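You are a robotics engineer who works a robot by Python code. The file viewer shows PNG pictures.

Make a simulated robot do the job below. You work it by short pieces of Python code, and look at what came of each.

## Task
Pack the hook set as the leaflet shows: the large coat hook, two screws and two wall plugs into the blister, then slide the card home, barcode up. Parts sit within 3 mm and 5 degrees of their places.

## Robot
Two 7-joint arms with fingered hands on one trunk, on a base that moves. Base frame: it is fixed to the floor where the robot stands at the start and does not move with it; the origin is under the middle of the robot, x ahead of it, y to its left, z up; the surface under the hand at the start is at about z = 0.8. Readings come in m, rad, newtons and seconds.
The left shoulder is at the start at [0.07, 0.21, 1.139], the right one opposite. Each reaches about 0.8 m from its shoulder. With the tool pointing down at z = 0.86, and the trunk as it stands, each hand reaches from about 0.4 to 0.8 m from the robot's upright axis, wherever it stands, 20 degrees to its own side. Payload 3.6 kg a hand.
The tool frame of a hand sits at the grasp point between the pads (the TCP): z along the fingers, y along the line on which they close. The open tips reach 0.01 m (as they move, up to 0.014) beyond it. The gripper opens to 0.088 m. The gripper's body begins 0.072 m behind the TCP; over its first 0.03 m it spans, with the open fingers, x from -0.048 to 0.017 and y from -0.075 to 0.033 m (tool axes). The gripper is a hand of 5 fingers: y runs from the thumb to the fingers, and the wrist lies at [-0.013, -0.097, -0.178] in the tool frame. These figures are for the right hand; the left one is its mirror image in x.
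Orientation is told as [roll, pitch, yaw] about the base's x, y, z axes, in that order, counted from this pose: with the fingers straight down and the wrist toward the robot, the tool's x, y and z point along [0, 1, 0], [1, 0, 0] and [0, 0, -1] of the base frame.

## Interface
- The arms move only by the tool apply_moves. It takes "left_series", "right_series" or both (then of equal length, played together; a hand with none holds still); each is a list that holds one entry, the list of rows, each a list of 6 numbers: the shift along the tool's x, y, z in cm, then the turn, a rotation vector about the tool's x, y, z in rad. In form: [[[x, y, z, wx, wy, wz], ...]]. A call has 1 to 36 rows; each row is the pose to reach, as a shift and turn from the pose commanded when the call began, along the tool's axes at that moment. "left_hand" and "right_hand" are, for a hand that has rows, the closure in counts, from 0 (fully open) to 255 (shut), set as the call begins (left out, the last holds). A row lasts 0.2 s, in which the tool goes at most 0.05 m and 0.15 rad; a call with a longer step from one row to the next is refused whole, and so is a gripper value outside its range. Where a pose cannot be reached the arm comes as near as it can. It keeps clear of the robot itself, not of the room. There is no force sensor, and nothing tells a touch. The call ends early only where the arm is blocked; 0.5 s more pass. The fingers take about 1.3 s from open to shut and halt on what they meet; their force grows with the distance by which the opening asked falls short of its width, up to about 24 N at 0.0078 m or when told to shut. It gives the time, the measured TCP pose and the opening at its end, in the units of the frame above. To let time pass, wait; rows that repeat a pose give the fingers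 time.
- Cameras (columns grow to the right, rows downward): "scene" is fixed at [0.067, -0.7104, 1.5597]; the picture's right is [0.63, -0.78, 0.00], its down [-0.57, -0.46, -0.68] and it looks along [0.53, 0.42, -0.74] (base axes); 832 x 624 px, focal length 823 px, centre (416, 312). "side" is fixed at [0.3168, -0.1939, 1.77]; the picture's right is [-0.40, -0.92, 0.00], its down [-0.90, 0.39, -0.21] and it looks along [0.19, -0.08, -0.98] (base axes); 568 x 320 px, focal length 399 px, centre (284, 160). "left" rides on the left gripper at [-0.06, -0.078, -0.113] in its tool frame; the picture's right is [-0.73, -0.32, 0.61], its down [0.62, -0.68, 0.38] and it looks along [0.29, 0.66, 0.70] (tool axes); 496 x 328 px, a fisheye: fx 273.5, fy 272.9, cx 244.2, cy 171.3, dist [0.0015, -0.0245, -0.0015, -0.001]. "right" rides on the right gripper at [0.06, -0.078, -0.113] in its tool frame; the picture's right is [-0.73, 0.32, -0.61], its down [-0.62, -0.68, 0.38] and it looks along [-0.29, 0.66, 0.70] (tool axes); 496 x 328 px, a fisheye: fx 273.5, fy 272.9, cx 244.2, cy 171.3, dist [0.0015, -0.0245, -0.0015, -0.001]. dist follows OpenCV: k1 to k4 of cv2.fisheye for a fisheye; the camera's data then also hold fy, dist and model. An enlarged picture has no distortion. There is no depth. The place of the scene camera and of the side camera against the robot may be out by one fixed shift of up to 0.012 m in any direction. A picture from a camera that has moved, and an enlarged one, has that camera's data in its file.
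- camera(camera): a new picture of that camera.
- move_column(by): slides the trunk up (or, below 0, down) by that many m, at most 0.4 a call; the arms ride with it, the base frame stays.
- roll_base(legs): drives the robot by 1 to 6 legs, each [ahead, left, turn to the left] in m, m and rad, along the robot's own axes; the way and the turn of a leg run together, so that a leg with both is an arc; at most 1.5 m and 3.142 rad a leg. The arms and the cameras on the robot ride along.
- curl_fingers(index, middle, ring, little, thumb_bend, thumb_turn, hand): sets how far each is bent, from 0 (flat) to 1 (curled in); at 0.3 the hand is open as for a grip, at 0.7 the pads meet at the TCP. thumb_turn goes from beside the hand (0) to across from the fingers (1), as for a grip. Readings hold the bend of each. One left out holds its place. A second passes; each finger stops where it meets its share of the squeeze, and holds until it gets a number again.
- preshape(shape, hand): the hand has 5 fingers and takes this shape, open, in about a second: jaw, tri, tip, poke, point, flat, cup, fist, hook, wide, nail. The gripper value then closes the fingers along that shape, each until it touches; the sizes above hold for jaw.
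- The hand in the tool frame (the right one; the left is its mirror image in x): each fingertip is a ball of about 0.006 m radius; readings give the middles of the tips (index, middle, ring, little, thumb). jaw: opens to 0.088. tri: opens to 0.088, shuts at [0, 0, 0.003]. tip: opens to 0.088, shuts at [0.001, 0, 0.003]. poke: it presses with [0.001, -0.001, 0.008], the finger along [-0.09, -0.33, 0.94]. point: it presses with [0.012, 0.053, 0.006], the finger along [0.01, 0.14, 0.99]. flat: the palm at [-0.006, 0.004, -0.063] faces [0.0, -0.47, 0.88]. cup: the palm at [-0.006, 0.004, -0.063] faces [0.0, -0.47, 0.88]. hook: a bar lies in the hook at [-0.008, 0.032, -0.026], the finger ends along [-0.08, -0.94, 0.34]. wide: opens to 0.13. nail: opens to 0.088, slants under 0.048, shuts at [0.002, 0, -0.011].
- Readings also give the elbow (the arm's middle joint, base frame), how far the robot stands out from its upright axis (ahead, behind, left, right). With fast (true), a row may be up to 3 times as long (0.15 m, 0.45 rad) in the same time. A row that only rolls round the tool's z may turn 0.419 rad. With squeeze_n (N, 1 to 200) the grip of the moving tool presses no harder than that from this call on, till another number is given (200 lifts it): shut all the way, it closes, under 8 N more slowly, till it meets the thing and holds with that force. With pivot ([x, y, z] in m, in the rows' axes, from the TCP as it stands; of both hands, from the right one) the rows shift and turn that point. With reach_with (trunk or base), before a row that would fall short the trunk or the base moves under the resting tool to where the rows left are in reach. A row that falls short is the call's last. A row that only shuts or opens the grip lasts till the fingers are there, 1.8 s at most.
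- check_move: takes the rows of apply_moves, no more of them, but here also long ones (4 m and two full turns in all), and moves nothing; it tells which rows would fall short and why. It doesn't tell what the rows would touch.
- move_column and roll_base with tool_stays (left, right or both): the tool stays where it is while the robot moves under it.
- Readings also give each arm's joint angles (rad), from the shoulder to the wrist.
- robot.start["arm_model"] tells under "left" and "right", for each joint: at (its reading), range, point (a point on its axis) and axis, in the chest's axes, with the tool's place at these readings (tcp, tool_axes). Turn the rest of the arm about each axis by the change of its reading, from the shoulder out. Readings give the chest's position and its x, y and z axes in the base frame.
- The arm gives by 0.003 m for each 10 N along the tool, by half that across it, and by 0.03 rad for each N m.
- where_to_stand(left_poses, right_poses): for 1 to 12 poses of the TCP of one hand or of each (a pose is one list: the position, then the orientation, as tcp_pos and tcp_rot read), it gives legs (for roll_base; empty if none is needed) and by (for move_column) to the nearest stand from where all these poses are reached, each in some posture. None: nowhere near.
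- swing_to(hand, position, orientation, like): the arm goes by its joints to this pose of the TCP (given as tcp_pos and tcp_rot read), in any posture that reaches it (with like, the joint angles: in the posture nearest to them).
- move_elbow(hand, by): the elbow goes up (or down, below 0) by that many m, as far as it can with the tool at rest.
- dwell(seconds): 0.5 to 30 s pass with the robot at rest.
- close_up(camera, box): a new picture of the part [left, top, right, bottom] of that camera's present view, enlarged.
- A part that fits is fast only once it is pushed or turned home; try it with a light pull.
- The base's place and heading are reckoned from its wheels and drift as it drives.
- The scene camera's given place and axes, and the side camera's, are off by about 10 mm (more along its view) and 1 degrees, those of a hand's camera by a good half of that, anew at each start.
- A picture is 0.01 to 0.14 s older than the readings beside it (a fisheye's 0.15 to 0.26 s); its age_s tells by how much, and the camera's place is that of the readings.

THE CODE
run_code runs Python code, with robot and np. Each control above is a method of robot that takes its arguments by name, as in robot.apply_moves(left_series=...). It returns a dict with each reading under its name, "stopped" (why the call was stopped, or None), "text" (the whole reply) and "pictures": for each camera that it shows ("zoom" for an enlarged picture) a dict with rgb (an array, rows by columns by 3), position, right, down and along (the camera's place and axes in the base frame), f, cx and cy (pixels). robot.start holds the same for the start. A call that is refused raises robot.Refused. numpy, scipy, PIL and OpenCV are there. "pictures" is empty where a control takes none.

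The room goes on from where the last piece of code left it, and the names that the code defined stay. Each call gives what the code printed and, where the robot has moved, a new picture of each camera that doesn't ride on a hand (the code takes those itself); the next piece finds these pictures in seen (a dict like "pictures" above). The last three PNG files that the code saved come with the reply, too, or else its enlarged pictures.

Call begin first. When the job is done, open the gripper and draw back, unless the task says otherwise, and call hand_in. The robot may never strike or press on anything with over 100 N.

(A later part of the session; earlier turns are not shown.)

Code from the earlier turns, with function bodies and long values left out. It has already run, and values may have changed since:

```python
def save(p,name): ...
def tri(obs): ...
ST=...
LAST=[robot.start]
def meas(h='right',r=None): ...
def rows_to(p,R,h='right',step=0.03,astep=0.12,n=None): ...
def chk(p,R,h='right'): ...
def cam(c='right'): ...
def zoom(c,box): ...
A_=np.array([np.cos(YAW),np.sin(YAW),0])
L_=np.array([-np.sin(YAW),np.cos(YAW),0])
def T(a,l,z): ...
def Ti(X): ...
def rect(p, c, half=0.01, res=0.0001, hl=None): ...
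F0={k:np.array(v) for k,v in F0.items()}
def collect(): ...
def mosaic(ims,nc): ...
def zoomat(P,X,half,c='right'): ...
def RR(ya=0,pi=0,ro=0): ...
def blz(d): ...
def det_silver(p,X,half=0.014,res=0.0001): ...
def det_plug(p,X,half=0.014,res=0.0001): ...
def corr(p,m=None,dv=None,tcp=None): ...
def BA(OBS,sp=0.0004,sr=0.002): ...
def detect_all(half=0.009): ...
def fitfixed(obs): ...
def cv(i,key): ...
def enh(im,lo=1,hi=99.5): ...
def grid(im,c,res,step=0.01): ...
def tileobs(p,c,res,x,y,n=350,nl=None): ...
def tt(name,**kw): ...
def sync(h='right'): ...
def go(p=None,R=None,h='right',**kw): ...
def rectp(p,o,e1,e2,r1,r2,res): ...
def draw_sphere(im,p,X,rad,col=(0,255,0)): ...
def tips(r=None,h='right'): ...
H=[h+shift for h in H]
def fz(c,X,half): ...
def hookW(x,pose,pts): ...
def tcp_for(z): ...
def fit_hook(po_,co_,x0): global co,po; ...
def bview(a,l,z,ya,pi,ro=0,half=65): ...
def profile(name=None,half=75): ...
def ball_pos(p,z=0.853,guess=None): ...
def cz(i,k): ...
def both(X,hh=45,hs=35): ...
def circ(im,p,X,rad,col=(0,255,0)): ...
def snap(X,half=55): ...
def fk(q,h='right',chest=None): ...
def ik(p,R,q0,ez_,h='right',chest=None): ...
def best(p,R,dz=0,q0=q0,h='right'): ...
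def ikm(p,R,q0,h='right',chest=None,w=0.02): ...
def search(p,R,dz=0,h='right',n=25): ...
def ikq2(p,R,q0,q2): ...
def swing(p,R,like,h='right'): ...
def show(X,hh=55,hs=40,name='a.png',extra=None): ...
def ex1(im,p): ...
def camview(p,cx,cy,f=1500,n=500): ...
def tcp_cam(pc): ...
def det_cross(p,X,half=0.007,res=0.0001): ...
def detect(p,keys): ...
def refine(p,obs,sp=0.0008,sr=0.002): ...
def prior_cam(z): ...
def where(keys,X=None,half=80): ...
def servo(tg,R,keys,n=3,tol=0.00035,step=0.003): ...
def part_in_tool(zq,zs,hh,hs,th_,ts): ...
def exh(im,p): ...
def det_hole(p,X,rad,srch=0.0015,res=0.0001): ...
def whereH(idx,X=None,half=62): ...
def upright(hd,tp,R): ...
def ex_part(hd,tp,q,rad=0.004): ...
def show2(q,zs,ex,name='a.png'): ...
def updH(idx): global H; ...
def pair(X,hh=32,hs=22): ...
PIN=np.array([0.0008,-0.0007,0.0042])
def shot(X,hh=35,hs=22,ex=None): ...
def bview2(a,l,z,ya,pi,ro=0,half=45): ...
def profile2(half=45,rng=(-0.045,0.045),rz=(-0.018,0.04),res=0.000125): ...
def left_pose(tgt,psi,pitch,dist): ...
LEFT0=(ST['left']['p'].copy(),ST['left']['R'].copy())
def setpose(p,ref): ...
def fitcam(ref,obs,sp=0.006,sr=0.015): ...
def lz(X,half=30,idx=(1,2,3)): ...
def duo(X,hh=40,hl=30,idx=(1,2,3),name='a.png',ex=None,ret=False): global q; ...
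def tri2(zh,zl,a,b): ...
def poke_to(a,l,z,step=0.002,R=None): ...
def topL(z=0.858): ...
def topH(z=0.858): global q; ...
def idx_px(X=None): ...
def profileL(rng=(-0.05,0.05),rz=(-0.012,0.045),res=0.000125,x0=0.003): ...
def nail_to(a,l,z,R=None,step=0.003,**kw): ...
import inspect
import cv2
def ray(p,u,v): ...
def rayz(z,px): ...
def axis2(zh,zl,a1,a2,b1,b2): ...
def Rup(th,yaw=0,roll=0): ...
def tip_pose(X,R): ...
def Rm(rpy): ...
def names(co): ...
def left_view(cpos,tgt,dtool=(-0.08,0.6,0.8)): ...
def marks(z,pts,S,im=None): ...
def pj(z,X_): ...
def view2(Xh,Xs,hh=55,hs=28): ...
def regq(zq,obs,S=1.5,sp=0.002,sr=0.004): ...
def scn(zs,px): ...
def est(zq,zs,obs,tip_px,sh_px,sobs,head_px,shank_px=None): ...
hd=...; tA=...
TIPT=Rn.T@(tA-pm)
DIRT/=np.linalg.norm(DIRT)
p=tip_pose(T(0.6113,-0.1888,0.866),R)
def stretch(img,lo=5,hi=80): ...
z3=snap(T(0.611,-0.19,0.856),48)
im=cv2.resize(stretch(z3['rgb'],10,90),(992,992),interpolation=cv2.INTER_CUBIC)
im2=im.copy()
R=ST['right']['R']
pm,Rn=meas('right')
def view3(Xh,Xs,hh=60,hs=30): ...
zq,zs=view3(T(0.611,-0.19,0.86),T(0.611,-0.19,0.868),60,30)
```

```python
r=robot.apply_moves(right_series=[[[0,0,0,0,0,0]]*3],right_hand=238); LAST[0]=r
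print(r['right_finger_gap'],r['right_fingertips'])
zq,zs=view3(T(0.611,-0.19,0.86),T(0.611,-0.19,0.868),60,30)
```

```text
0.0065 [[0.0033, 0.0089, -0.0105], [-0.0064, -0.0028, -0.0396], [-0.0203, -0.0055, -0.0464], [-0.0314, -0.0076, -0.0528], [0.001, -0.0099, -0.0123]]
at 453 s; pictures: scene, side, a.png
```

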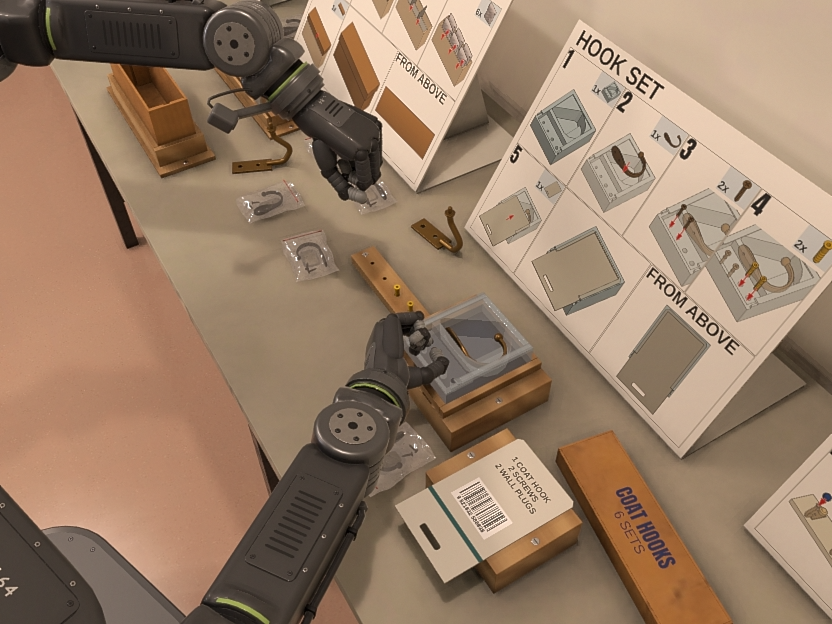

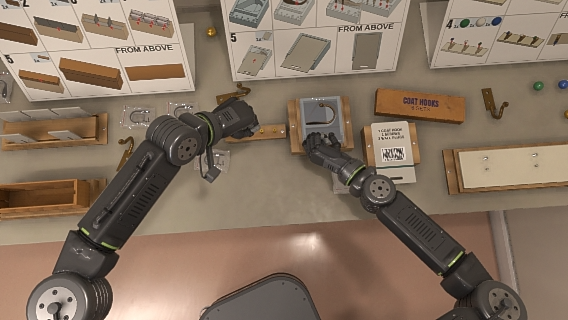

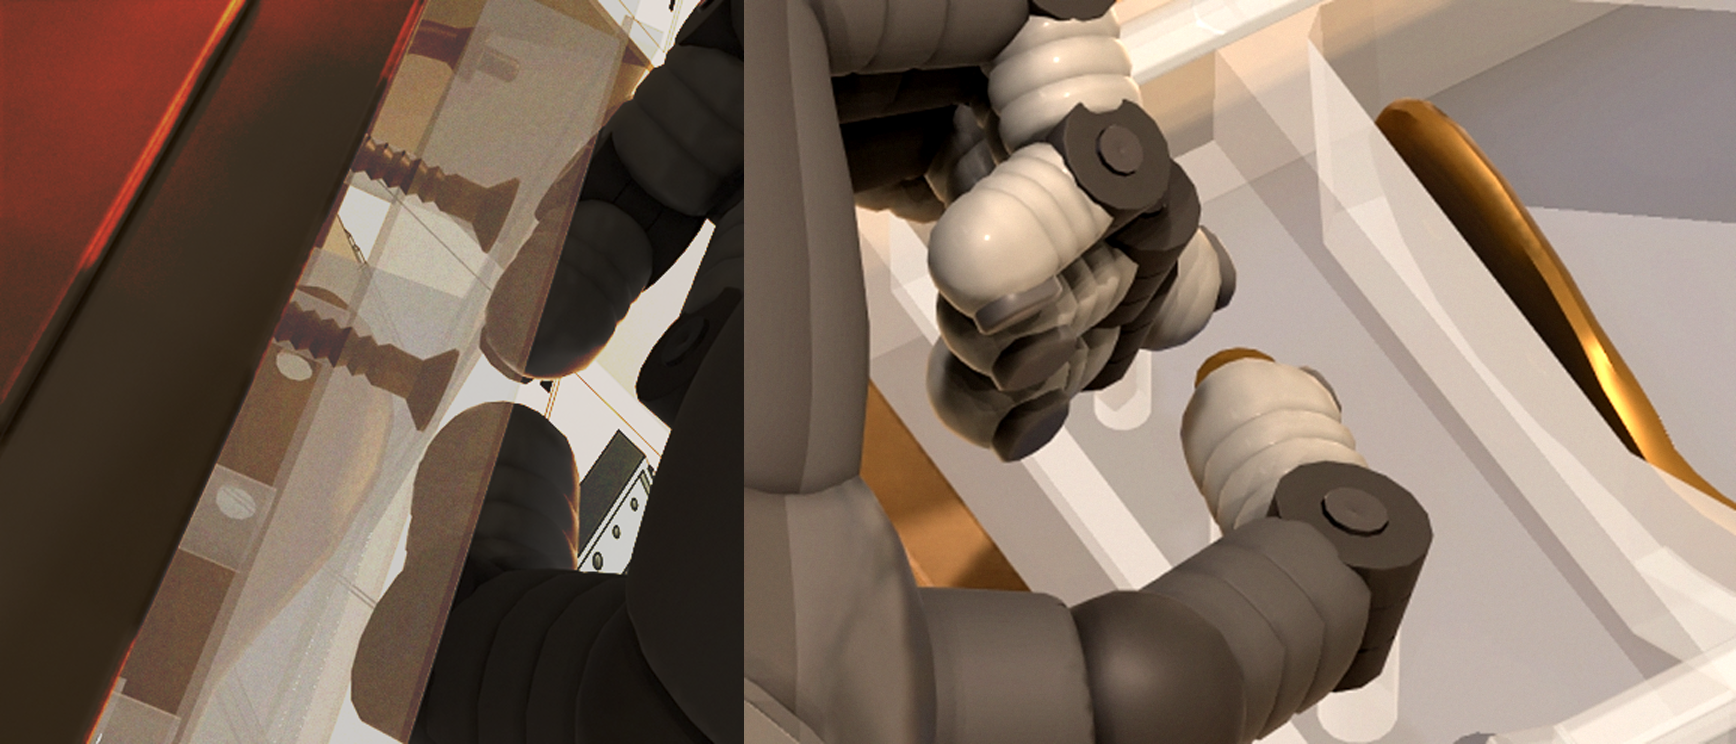

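```python
R=ST['right']['R']
go(ST['right']['p']+np.array([0,0,0.02]),R,step=0.004)
go(ST['right']['p']+np.array([0,0,0.07]),R,step=0.02)
print(LAST[0]['right_joint angles'],LAST[0]['right_elbow'])
print(LEFT0, Ti(LEFT0[0]))
print(chk(LEFT0[0],LEFT0[1],'left'))
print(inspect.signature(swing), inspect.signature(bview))
```

```text
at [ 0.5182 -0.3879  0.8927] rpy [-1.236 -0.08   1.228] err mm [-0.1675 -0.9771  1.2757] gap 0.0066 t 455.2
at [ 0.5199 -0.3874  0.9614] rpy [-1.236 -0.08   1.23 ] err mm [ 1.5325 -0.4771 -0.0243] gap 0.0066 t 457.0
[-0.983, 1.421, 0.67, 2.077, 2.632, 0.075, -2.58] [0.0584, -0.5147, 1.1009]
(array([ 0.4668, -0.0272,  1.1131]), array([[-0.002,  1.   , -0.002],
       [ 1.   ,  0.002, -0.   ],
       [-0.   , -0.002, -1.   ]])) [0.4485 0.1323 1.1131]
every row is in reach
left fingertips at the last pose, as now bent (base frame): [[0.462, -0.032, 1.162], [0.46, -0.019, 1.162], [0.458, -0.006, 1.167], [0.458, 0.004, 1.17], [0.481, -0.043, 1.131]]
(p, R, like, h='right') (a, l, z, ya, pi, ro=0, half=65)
at 457 s; pictures: scene, side
```

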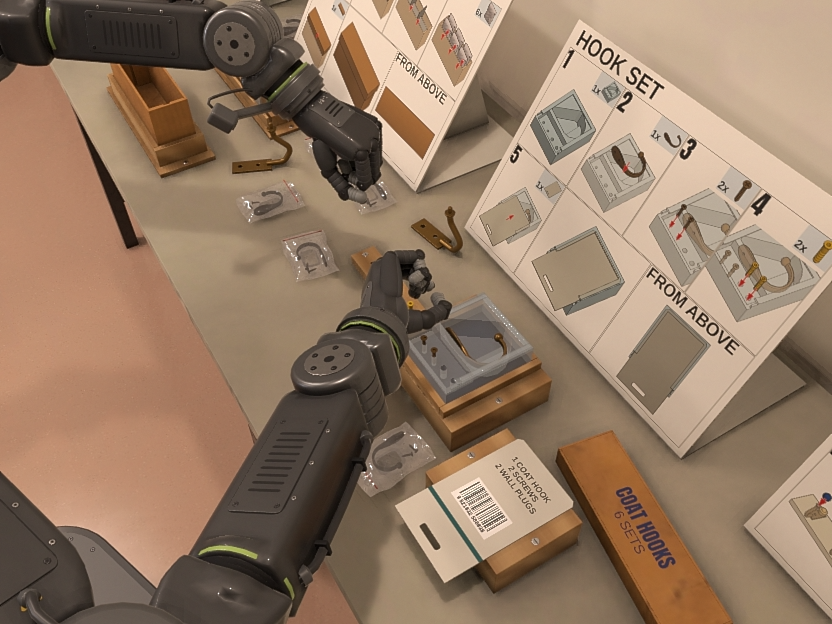

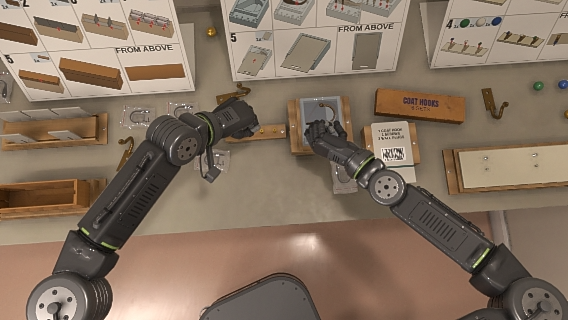

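```python
pl_,Rl_=ST['left']['p'],ST['left']['R']
go(pl_+np.array([-0.03,0.04,0.06]),Rl_,h='left',step=0.03)
go(LEFT0[0]+np.array([0,0.04,0]),LEFT0[1],h='left',step=0.03,astep=0.1)
R=ST['right']['R']
go(T(0.60,-0.22,1.04),R,step=0.03)
print(LAST[0]['right_joint angles'],LAST[0]['right_elbow'])
print(chk(T(0.58,-0.22,1.02),Rup(np.radians(30),-0.3),'right'))
```

```text
at [ 0.5329 -0.1982  1.031 ] rpy [ 0.003 -0.199 -1.344] err mm [-0.9114 -0.0122  1.3294] gap 0.0 t 458.8
at [0.4677 0.0125 1.1156] rpy [-0.002 -0.003  0.001] err mm [ 0.9 -0.3  2.5] gap 0.0 t 462.1
at [ 0.5142 -0.3918  0.9722] rpy [-1.238 -0.083  1.229] err mm [ 23.958   18.1546 -67.8   ] gap 0.0066 t 463.0
!! off target 0.07416478515489665 0.004613274289128612
clock: 463.0
left_tcp_pos: [0.4681, 0.0122, 1.1153]
left_tcp_rot: [0.004, 0.0, 0.001]
left_finger_gap: 0.0
left_shape: fist
left_bend: [1.0, 1.0, 1.0, 1.0, 0.87, 0.85]
left_fingertips: [[-0.0047, -0.0037, -0.0482], [0.0083, -0.0069, -0.0484], [0.0214, -0.0079, -0.0526], [0.0306, -0.0071, -0.056], [-0.0169, 0.0151, -0.0167]]
left_joint angles: [2.436, 0.374, -1.974, 1.95, 1.648, -1.201, 1.518]
left
[-1.185, 1.41, 0.901, 2.094, 2.806, 0.056, -2.724] [0.0472, -0.517, 1.107]
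right hand would fall short: row 1, 2, 3, 4, 5, 6 (row 1: joint 1, 5 at its end (1 is at the shoulder); short by 0.011 m and 0.122 rad; another posture of the arm reaches the last pose; with reach_with the robot looks for a place from which the rows are in reach)
right fingertips at the last pose, as now bent (base frame): [[0.472, -0.391, 1.029], [0.459, -0.396, 1.06], [0.465, -0.404, 1.072], [0.468, -0.408, 1.082], [0.46, -0.406, 1.031]]
at 463 s; pictures: scene, side
```

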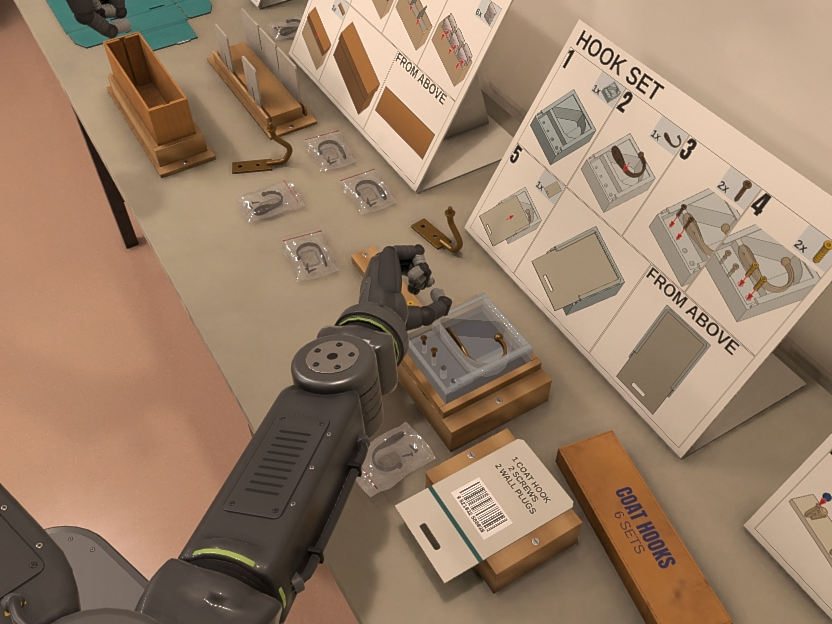

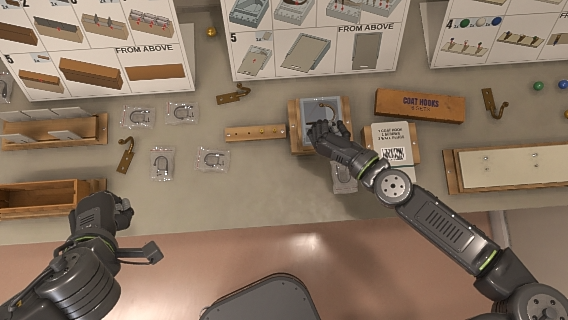

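```python
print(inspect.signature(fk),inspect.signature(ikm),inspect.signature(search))
q0=np.array(LAST[0]['right_joint angles'])
o_=fk(q0); print(type(o_),len(o_),o_[0],meas('right')[0])
q1=np.array([1.279,1.538,-1.681,1.888,1.765,-0.239,-1.41])
for t_ in np.linspace(0,1,9):
    o_=fk(q0+(q1-q0)*t_); print(round(t_,2),Ti(o_[0]))
```

```text
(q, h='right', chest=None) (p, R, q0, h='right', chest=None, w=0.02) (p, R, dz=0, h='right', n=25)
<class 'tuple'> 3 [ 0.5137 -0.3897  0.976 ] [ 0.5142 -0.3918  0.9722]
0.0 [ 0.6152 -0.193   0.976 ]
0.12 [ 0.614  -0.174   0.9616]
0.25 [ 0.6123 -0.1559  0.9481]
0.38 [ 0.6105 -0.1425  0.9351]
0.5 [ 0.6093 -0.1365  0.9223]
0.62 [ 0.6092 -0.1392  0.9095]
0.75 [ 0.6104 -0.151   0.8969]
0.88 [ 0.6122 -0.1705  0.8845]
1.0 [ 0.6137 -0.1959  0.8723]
at 463 s; pictures: none, as the robot has not moved
```

```python
pt=T(0.59,-0.2,1.05); Rt=Rup(np.radians(30),-0.2)
o_=ikm(pt,Rt,q1); print(o_)
qt=np.array(o_[0])
for t_ in np.linspace(0,1,9):
    o_=fk(q0+(qt-q0)*t_); print(round(t_,2),Ti(o_[0]),Ti(o_[0]+o_[1]@np.array([0.06,-0.078,-0.113])))
print(LAST[0]['chest position'])
```

```text
(array([ 2.2481,  1.5672, -1.995 ,  1.9666,  1.6989, -0.9975, -0.7981]), np.float64(4.908512422803829e-06), np.float64(0.4162442997215179), array([ 0.1   , -0.5166,  1.14  ]))
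0.0 [ 0.6152 -0.193   0.976 ] [ 0.4893 -0.2697  0.9493]
0.12 [ 0.6089 -0.1484  0.9928] [ 0.4931 -0.2384  0.9623]
0.25 [ 0.5985 -0.1121  1.0076] [ 0.4936 -0.2155  0.9802]
0.38 [ 0.5877 -0.0904  1.0183] [ 0.4918 -0.2043  1.0012]
0.5 [ 0.5804 -0.086   1.0248] [ 0.4889 -0.2047  1.0244]
0.62 [ 0.5786 -0.0988  1.0295] [ 0.485  -0.2142  1.049 ]
0.75 [ 0.5813 -0.1256  1.0346] [ 0.4798 -0.2287  1.0738]
0.88 [ 0.5859 -0.1613  1.0414] [ 0.4737 -0.2435  1.0972]
1.0 [ 0.59 -0.2   1.05] [ 0.4682 -0.2549  1.1179]
[0.003, -0.0012, 1.1309]
at 463 s; pictures: none, as the robot has not moved
```

```python
swing(pt,Rt,[float(x_) for x_ in qt])
print(LAST[0]['right_joint angles'],LAST[0]['right_elbow'])
go(T(0.62,-0.22,1.0),RR(0,0,0),step=0.03,astep=0.12)
print(LAST[0]['right_joint angles'],LAST[0]['right_elbow'])
r=robot.preshape(shape='tip',hand='right'); LAST[0]=r
o_=bview(0.64,-0.25,0.96,0,0.35)
```

```text
None [0.4883, -0.3877, 1.0505] [-0.524, 0.0, 1.025] [0.876, 1.574, -0.632, 1.979, 1.689, -0.986, -0.789] [0.0989, -0.5166, 1.1455]
[0.876, 1.574, -0.632, 1.979, 1.689, -0.986, -0.789] [0.0989, -0.5166, 1.1455]
at [ 0.5084 -0.4179  0.9999] rpy [ 0.002 -0.001 -0.346] err mm [-0.6635 -1.1815 -0.1   ] gap 0.0066 t 471.3
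[0.941, 1.356, -0.714, 1.925, 1.052, -1.396, 0.831] [0.1512, -0.5029, 1.1038]
at 474 s; pictures: scene, side, 1197_zoom.png
```

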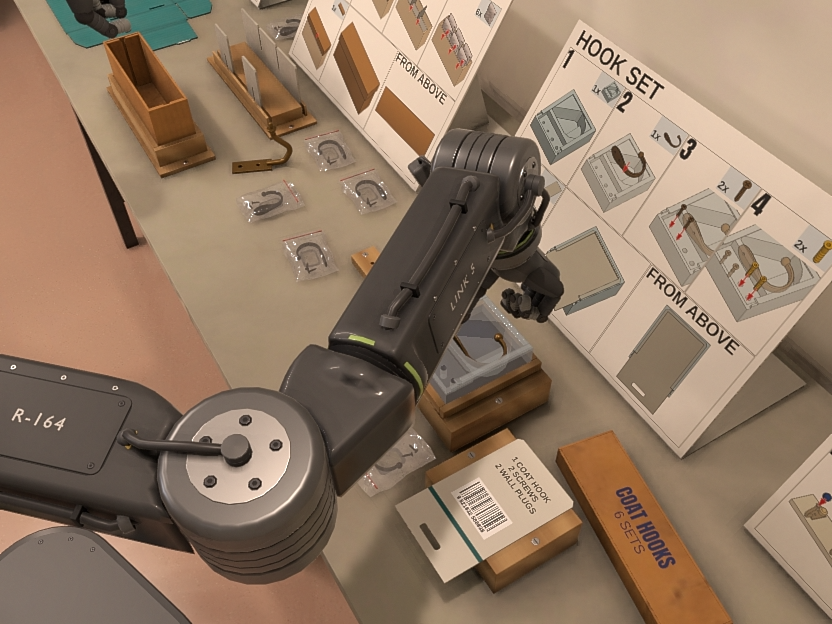

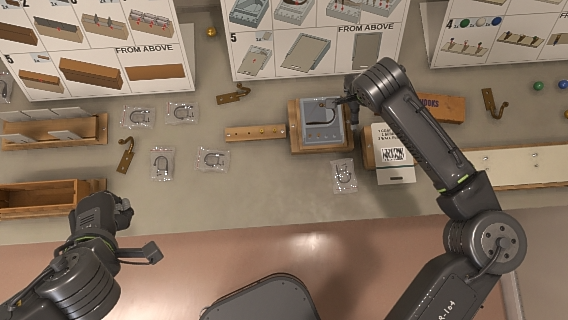

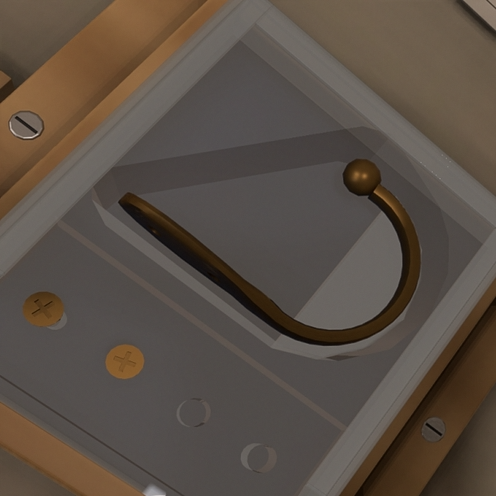

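```python
print(LAST[0]['right_joint angles'],LAST[0]['right_elbow'],LAST[0]['chest position'])
print([Ti(h_) for h_ in H]); 
print({k_:Ti(v_) for k_,v_ in F0.items()})
print(PIN)
print(chk(T(0.6424,-0.0545,0.90),RR(0,0,0),'right'))
print(chk(T(0.6424,-0.0545,0.826),RR(0,0,0),'right'))
```

```text
[1.499, 1.255, -1.401, 1.496, 1.377, -1.419, 0.588] [0.1937, -0.4894, 1.1335] [0.0016, -0.0023, 1.1367]
[array([ 0.6114, -0.1688,  0.8552]), array([ 0.6113, -0.1888,  0.8551]), array([ 0.6112, -0.2087,  0.8552]), array([ 0.611 , -0.2287,  0.8551])]
{'scr1': array([0.6428, 0.0097, 0.8258]), 'scr2': array([ 0.6426, -0.0224,  0.8258]), 'pl1': array([ 0.6424, -0.0545,  0.8258]), 'pl2': array([ 0.6422, -0.0866,  0.8258]), 'sL': array([0.6428, 0.0288, 0.8117]), 'sR': array([ 0.6421, -0.1056,  0.8119]), 'nR': array([ 0.6456, -0.2659,  0.8385]), 'nL': array([ 0.6464, -0.1316,  0.8381]), 'cL': array([ 0.5809, -0.3089,  0.8435]), 'cR': array([ 0.5809, -0.4185,  0.8427])}
[ 0.0008 -0.0007  0.0042]
every row is in reach
right fingertips at the last pose, as now bent (base frame): [[0.632, -0.285, 0.898], [0.581, -0.274, 0.94], [0.573, -0.286, 0.946], [0.569, -0.294, 0.952], [0.539, -0.252, 0.899]]
every row is in reach
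right fingertips at the last pose, as now bent (base frame): [[0.632, -0.285, 0.824], [0.581, -0.274, 0.866], [0.573, -0.286, 0.872], [0.569, -0.294, 0.878], [0.539, -0.252, 0.825]]
at 477 s; pictures: scene, side
```

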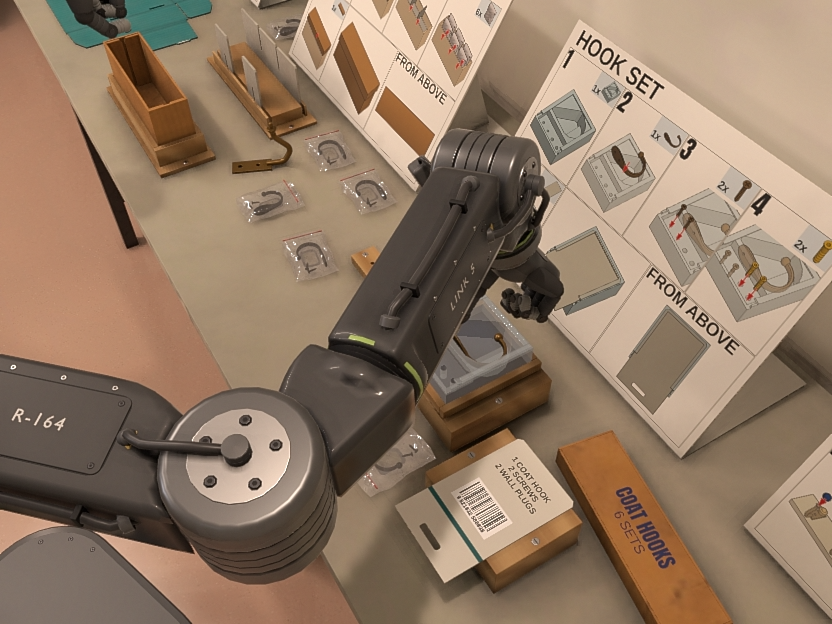

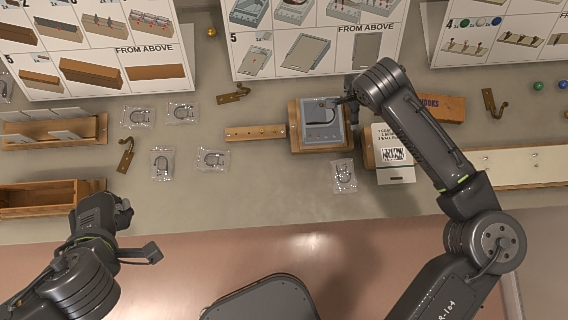

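```python
R_=RR(0,0,0)
go(T(0.64,-0.2,0.95),R_,step=0.03,astep=0.1,grip=205,squeeze_n=4)
go(T(0.6424,-0.0545,0.92),R_,step=0.03)
go(F0['pl1']+np.array([0,0,0.022])-R_@PIN,R_,step=0.015)
print(LAST[0]['right_joint angles'],LAST[0]['right_fingertips'])
o_=where(['pl1','pl2','sR'])
q,pc=o_
print(Ti(tcp_cam(pc))*1e3 if False else '')
zq,zs=view2(F0['pl1']+[0,0,0.008],F0['pl1']+[0,0,0.008],55,30)
```

```text
at [ 0.5347 -0.4047  0.9498] rpy [-0.001  0.003 -0.35 ] err mm [ 0.051 -0.039 -0.2  ] gap 0.0226 t 479.9
at [ 0.5843 -0.2684  0.9197] rpy [-0.001  0.005 -0.35 ] err mm [-1.8152  0.1462 -0.3   ] gap 0.0194 t 481.6
at [ 0.5855 -0.2704  0.8515] rpy [ 0.002  0.003 -0.346] err mm [-0.9768 -0.8383 -0.5111] gap 0.0194 t 483.1
[1.342, 0.922, -1.595, 1.728, 0.759, -1.187, 1.356] [[0.0016, 0.0147, 0.0033], [-0.0064, -0.0028, -0.0396], [-0.0206, -0.0064, -0.0471], [-0.0309, -0.0073, -0.0521], [-0.0004, -0.0152, 0.002]]
['sR'] dv [ 0.43  0.34 -0.16] tcp cam [643.05 -55.19 851.43] read [642.79 -56.22 851.1 ] cmd [643.08 -55.33 852.01]
at 484 s; pictures: scene, side, a.png
```

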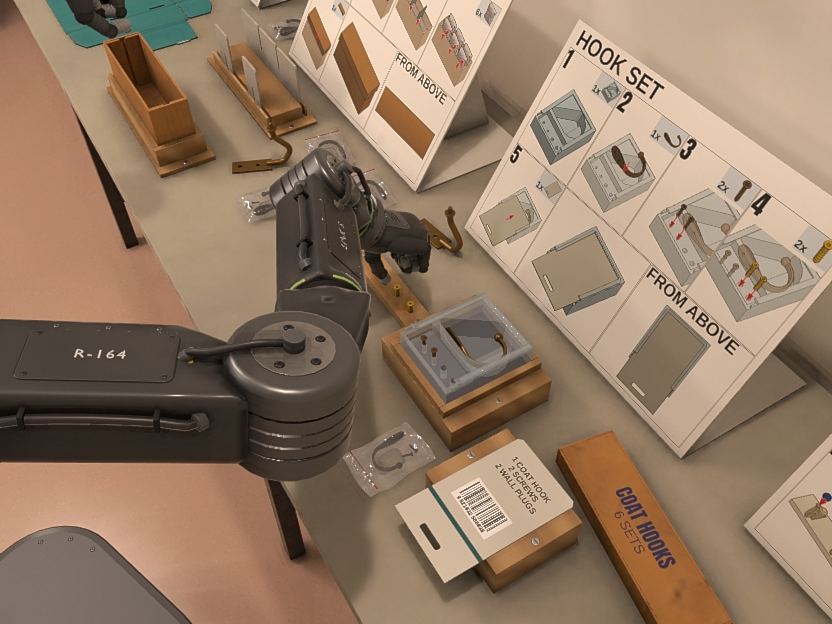

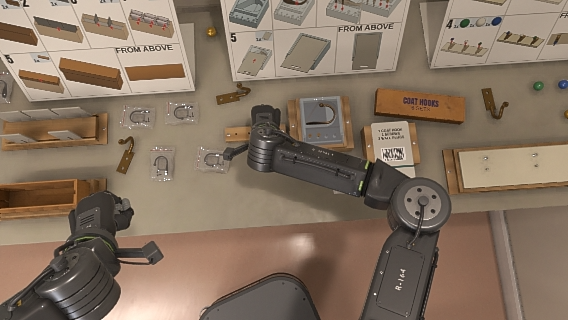

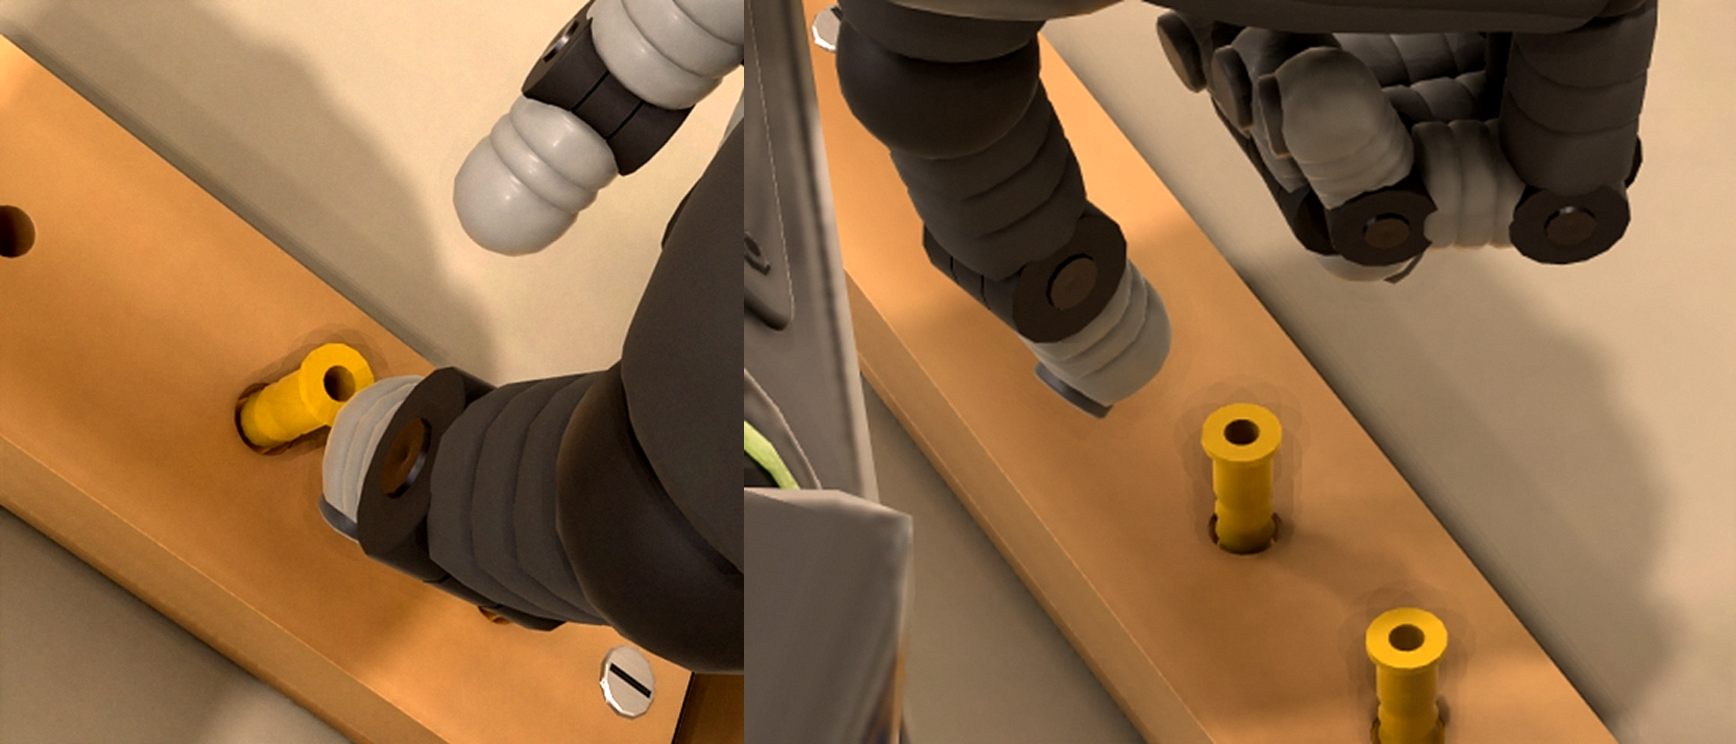

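```python
go(F0['pl1']+np.array([0,0,-0.004])-R_@PIN,R_,step=0.006)
r=robot.apply_moves(right_series=[[[0,0,0,0,0,0]]*2],right_hand=222,squeeze_n=4); LAST[0]=r
print(r['right_finger_gap'],r['right_fingertips'])
q,pc=where(['pl1','sR'])
zq,zs=view2(F0['pl1']+[0,0,-0.002],F0['pl1']+[0,0,-0.002],40,20)
print(pj(zq,F0['pl1'])*1.5,pj(zs,F0['pl1'])*744/624+[744,0])
```

```text
at [ 0.5862 -0.2699  0.8266] rpy [ 0.002  0.003 -0.346] err mm [-0.2768 -0.3383  0.5889] gap 0.0194 t 485.6
0.0128 [[0.0001, 0.0109, 0.0033], [-0.0064, -0.0028, -0.0396], [-0.021, -0.0069, -0.0467], [-0.0303, -0.0068, -0.0524], [0.0003, -0.0121, 0.0019]]
[] dv [0. 0. 0.] tcp cam [643.04 -55.56 826.44] read [643.22 -55.64 826.5 ] cmd [643.08 -55.33 826.01]
[399.1206 350.9377] [1243.2119  350.5823]
at 488 s; pictures: scene, side, a.png
```

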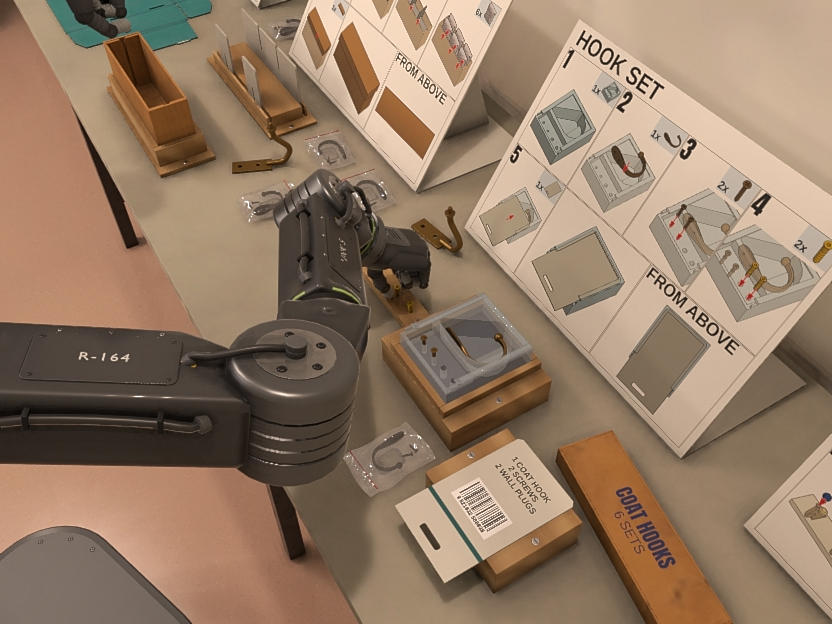

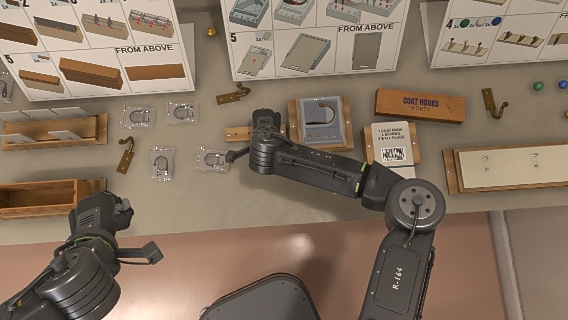

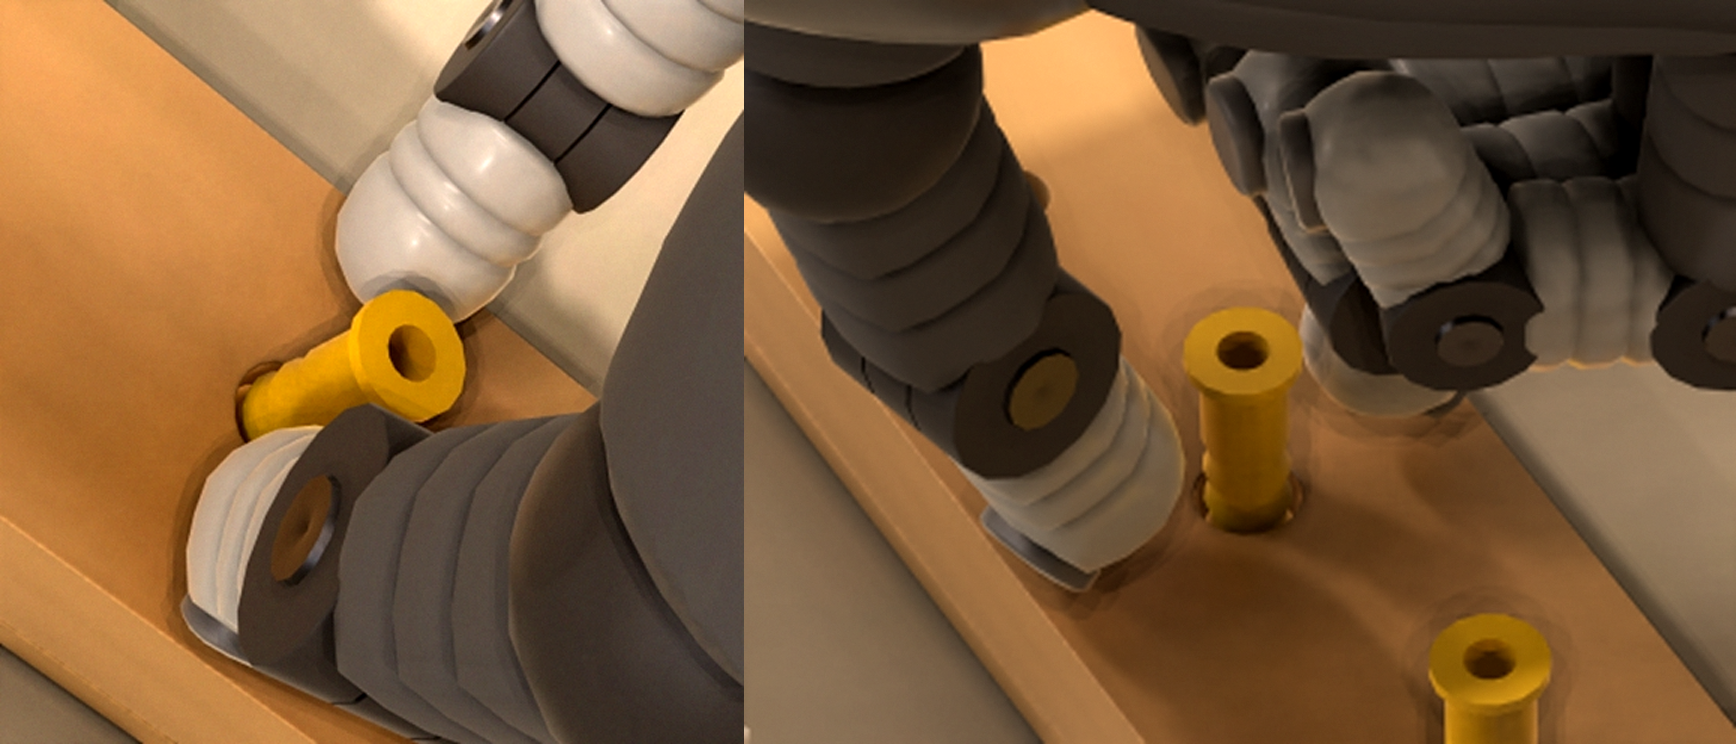

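```python
r=robot.apply_moves(right_series=[[[0,0,0,0,0,0]]*4],right_hand=240,squeeze_n=4); LAST[0]=r
print(r['right_finger_gap'],r['right_fingertips'])
r=robot.dwell(seconds=1.5); LAST[0]=r
print(r['right_finger_gap'],r['right_fingertips'])
zq,zs=view2(F0['pl1']+[0,0,-0.002],F0['pl1']+[0,0,-0.002],40,20)
```

```text
0.0011 [[0.0006, 0.0073, 0.0025], [-0.0069, -0.0032, -0.0429], [-0.0206, -0.0053, -0.0495], [-0.0312, -0.0058, -0.054], [-0.0005, -0.0071, 0.0035]]
0.0051 [[0.0008, 0.0062, 0.0034], [-0.0075, -0.003, -0.0418], [-0.0206, -0.0053, -0.0495], [-0.0302, -0.0068, -0.0538], [0.0002, -0.007, 0.0021]]
at 492 s; pictures: scene, side, a.png
```

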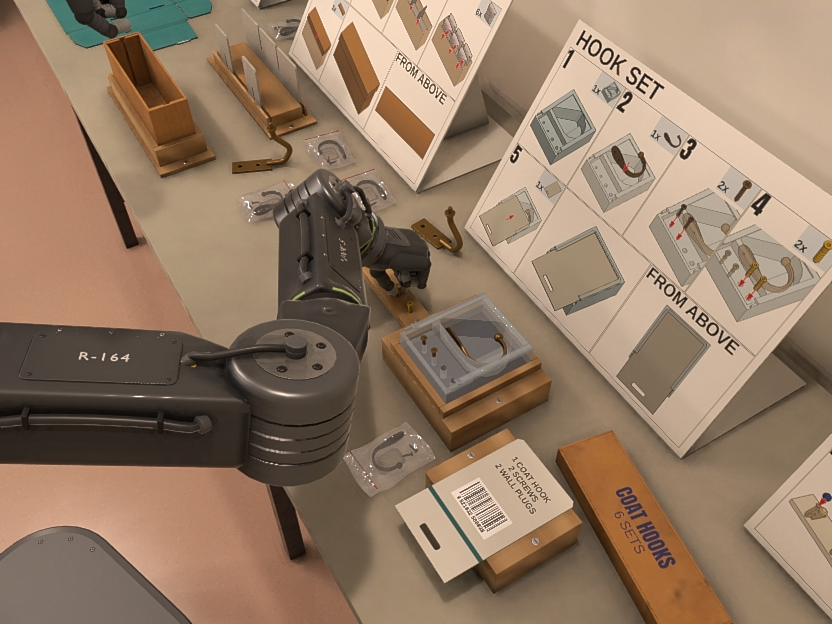

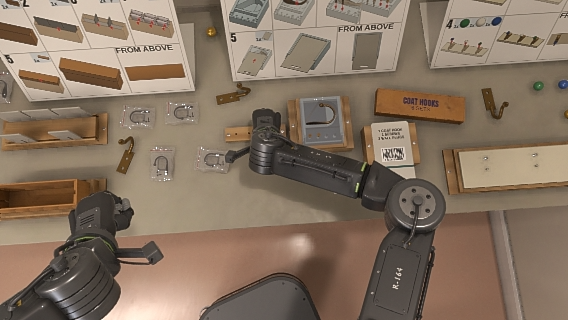

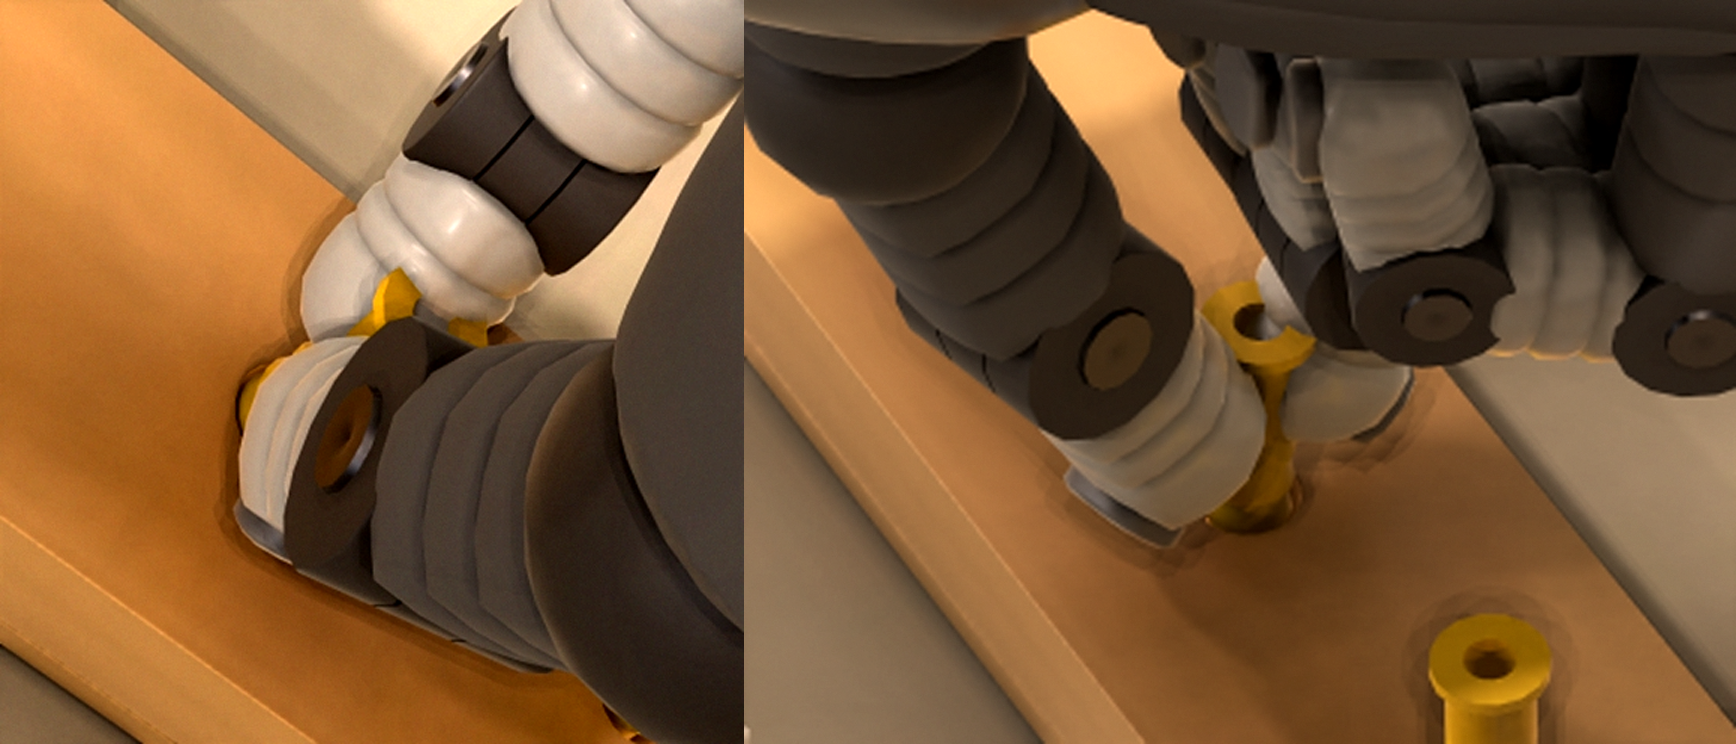

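```python
for i_ in range(3):
    r=robot.dwell(seconds=2); LAST[0]=r
    print(r['right_finger_gap'],r['right_fingertips'][0],r['right_fingertips'][4],r['right_bend'])
zq,zs=view2(F0['pl1']+[0,0,-0.002],F0['pl1']+[0,0,-0.002],40,20)
```

```text
0.0035 [0.0014, 0.0072, 0.0039] [0.0002, -0.0077, 0.0026] [0.67, 0.94, 0.96, 0.97, 0.68, 1.0]
0.0035 [0.0014, 0.0072, 0.0039] [0.0002, -0.0077, 0.0026] [0.67, 0.94, 0.96, 0.97, 0.68, 1.0]
0.0035 [0.0014, 0.0072, 0.0039] [0.0002, -0.0077, 0.0026] [0.67, 0.94, 0.96, 0.97, 0.68, 1.0]
at 498 s; pictures: scene, side, a.png
```

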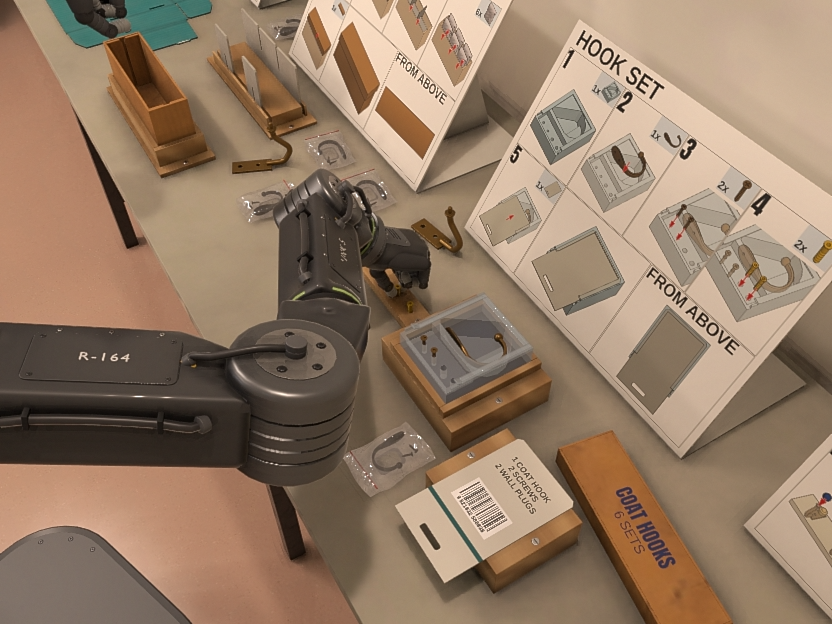

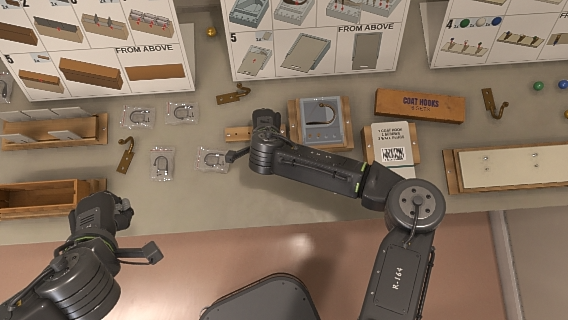

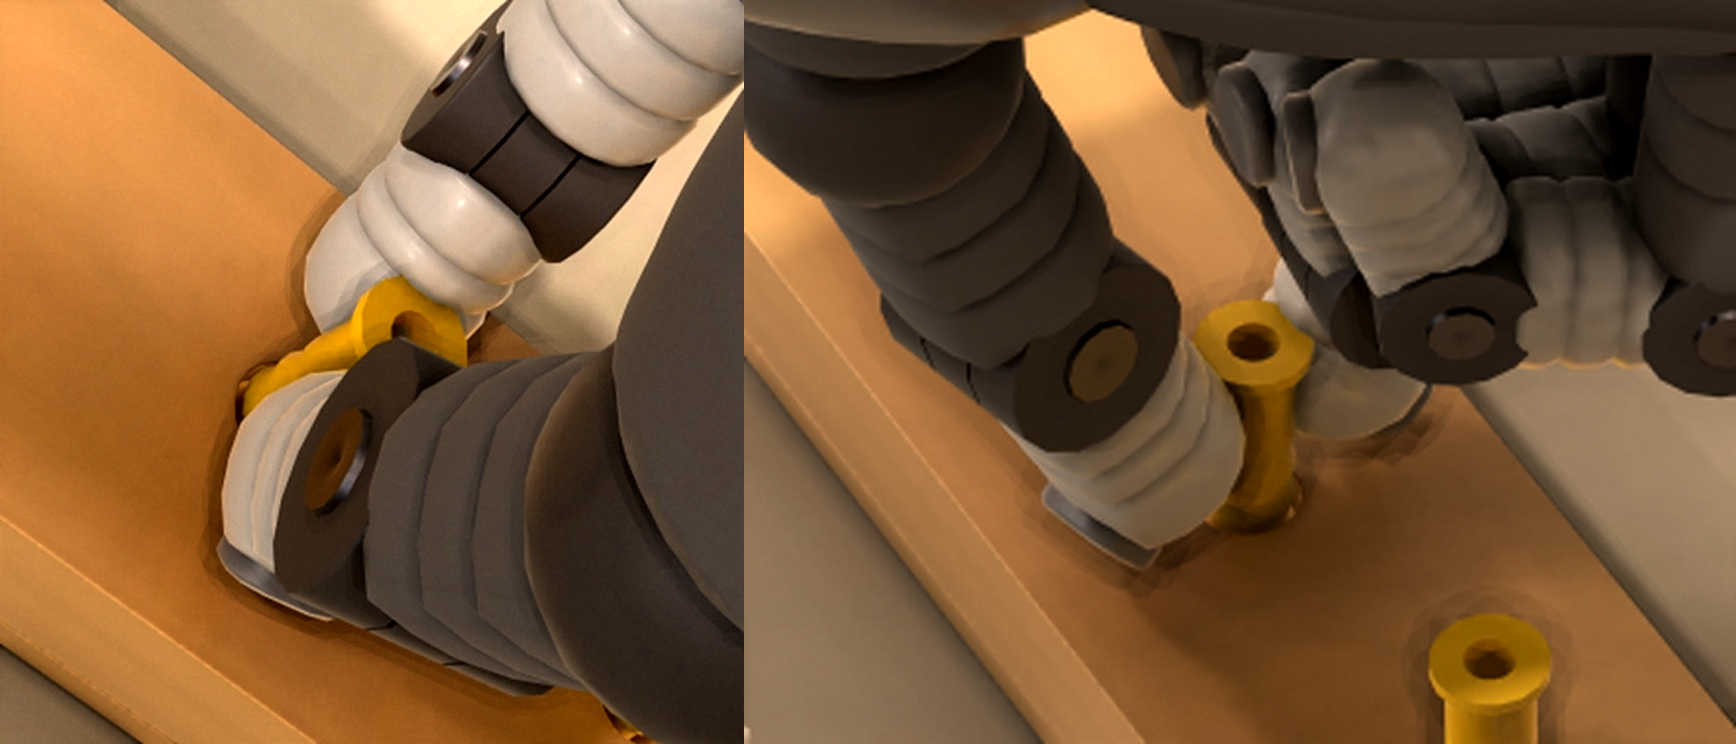

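```python
go(ST['right']['p']+np.array([0,0,0.016]),R_,step=0.004)
pm,Rn=meas('right'); print(LAST[0]['right_fingertips'])
zq,zs=view2(pm+[0,0,-0.01],pm+[0,0,-0.01],45,22)
```

```text
at [ 0.5859 -0.2704  0.8418] rpy [ 0.     0.003 -0.346] err mm [-0.5768 -0.8383 -0.2111] gap 0.0035 t 499.8
[[0.0014, 0.0072, 0.0039], [-0.0073, -0.003, -0.0411], [-0.0208, -0.0063, -0.0477], [-0.03, -0.0071, -0.0517], [0.0002, -0.0077, 0.0026]]
at 500 s; pictures: scene, side, a.png
```

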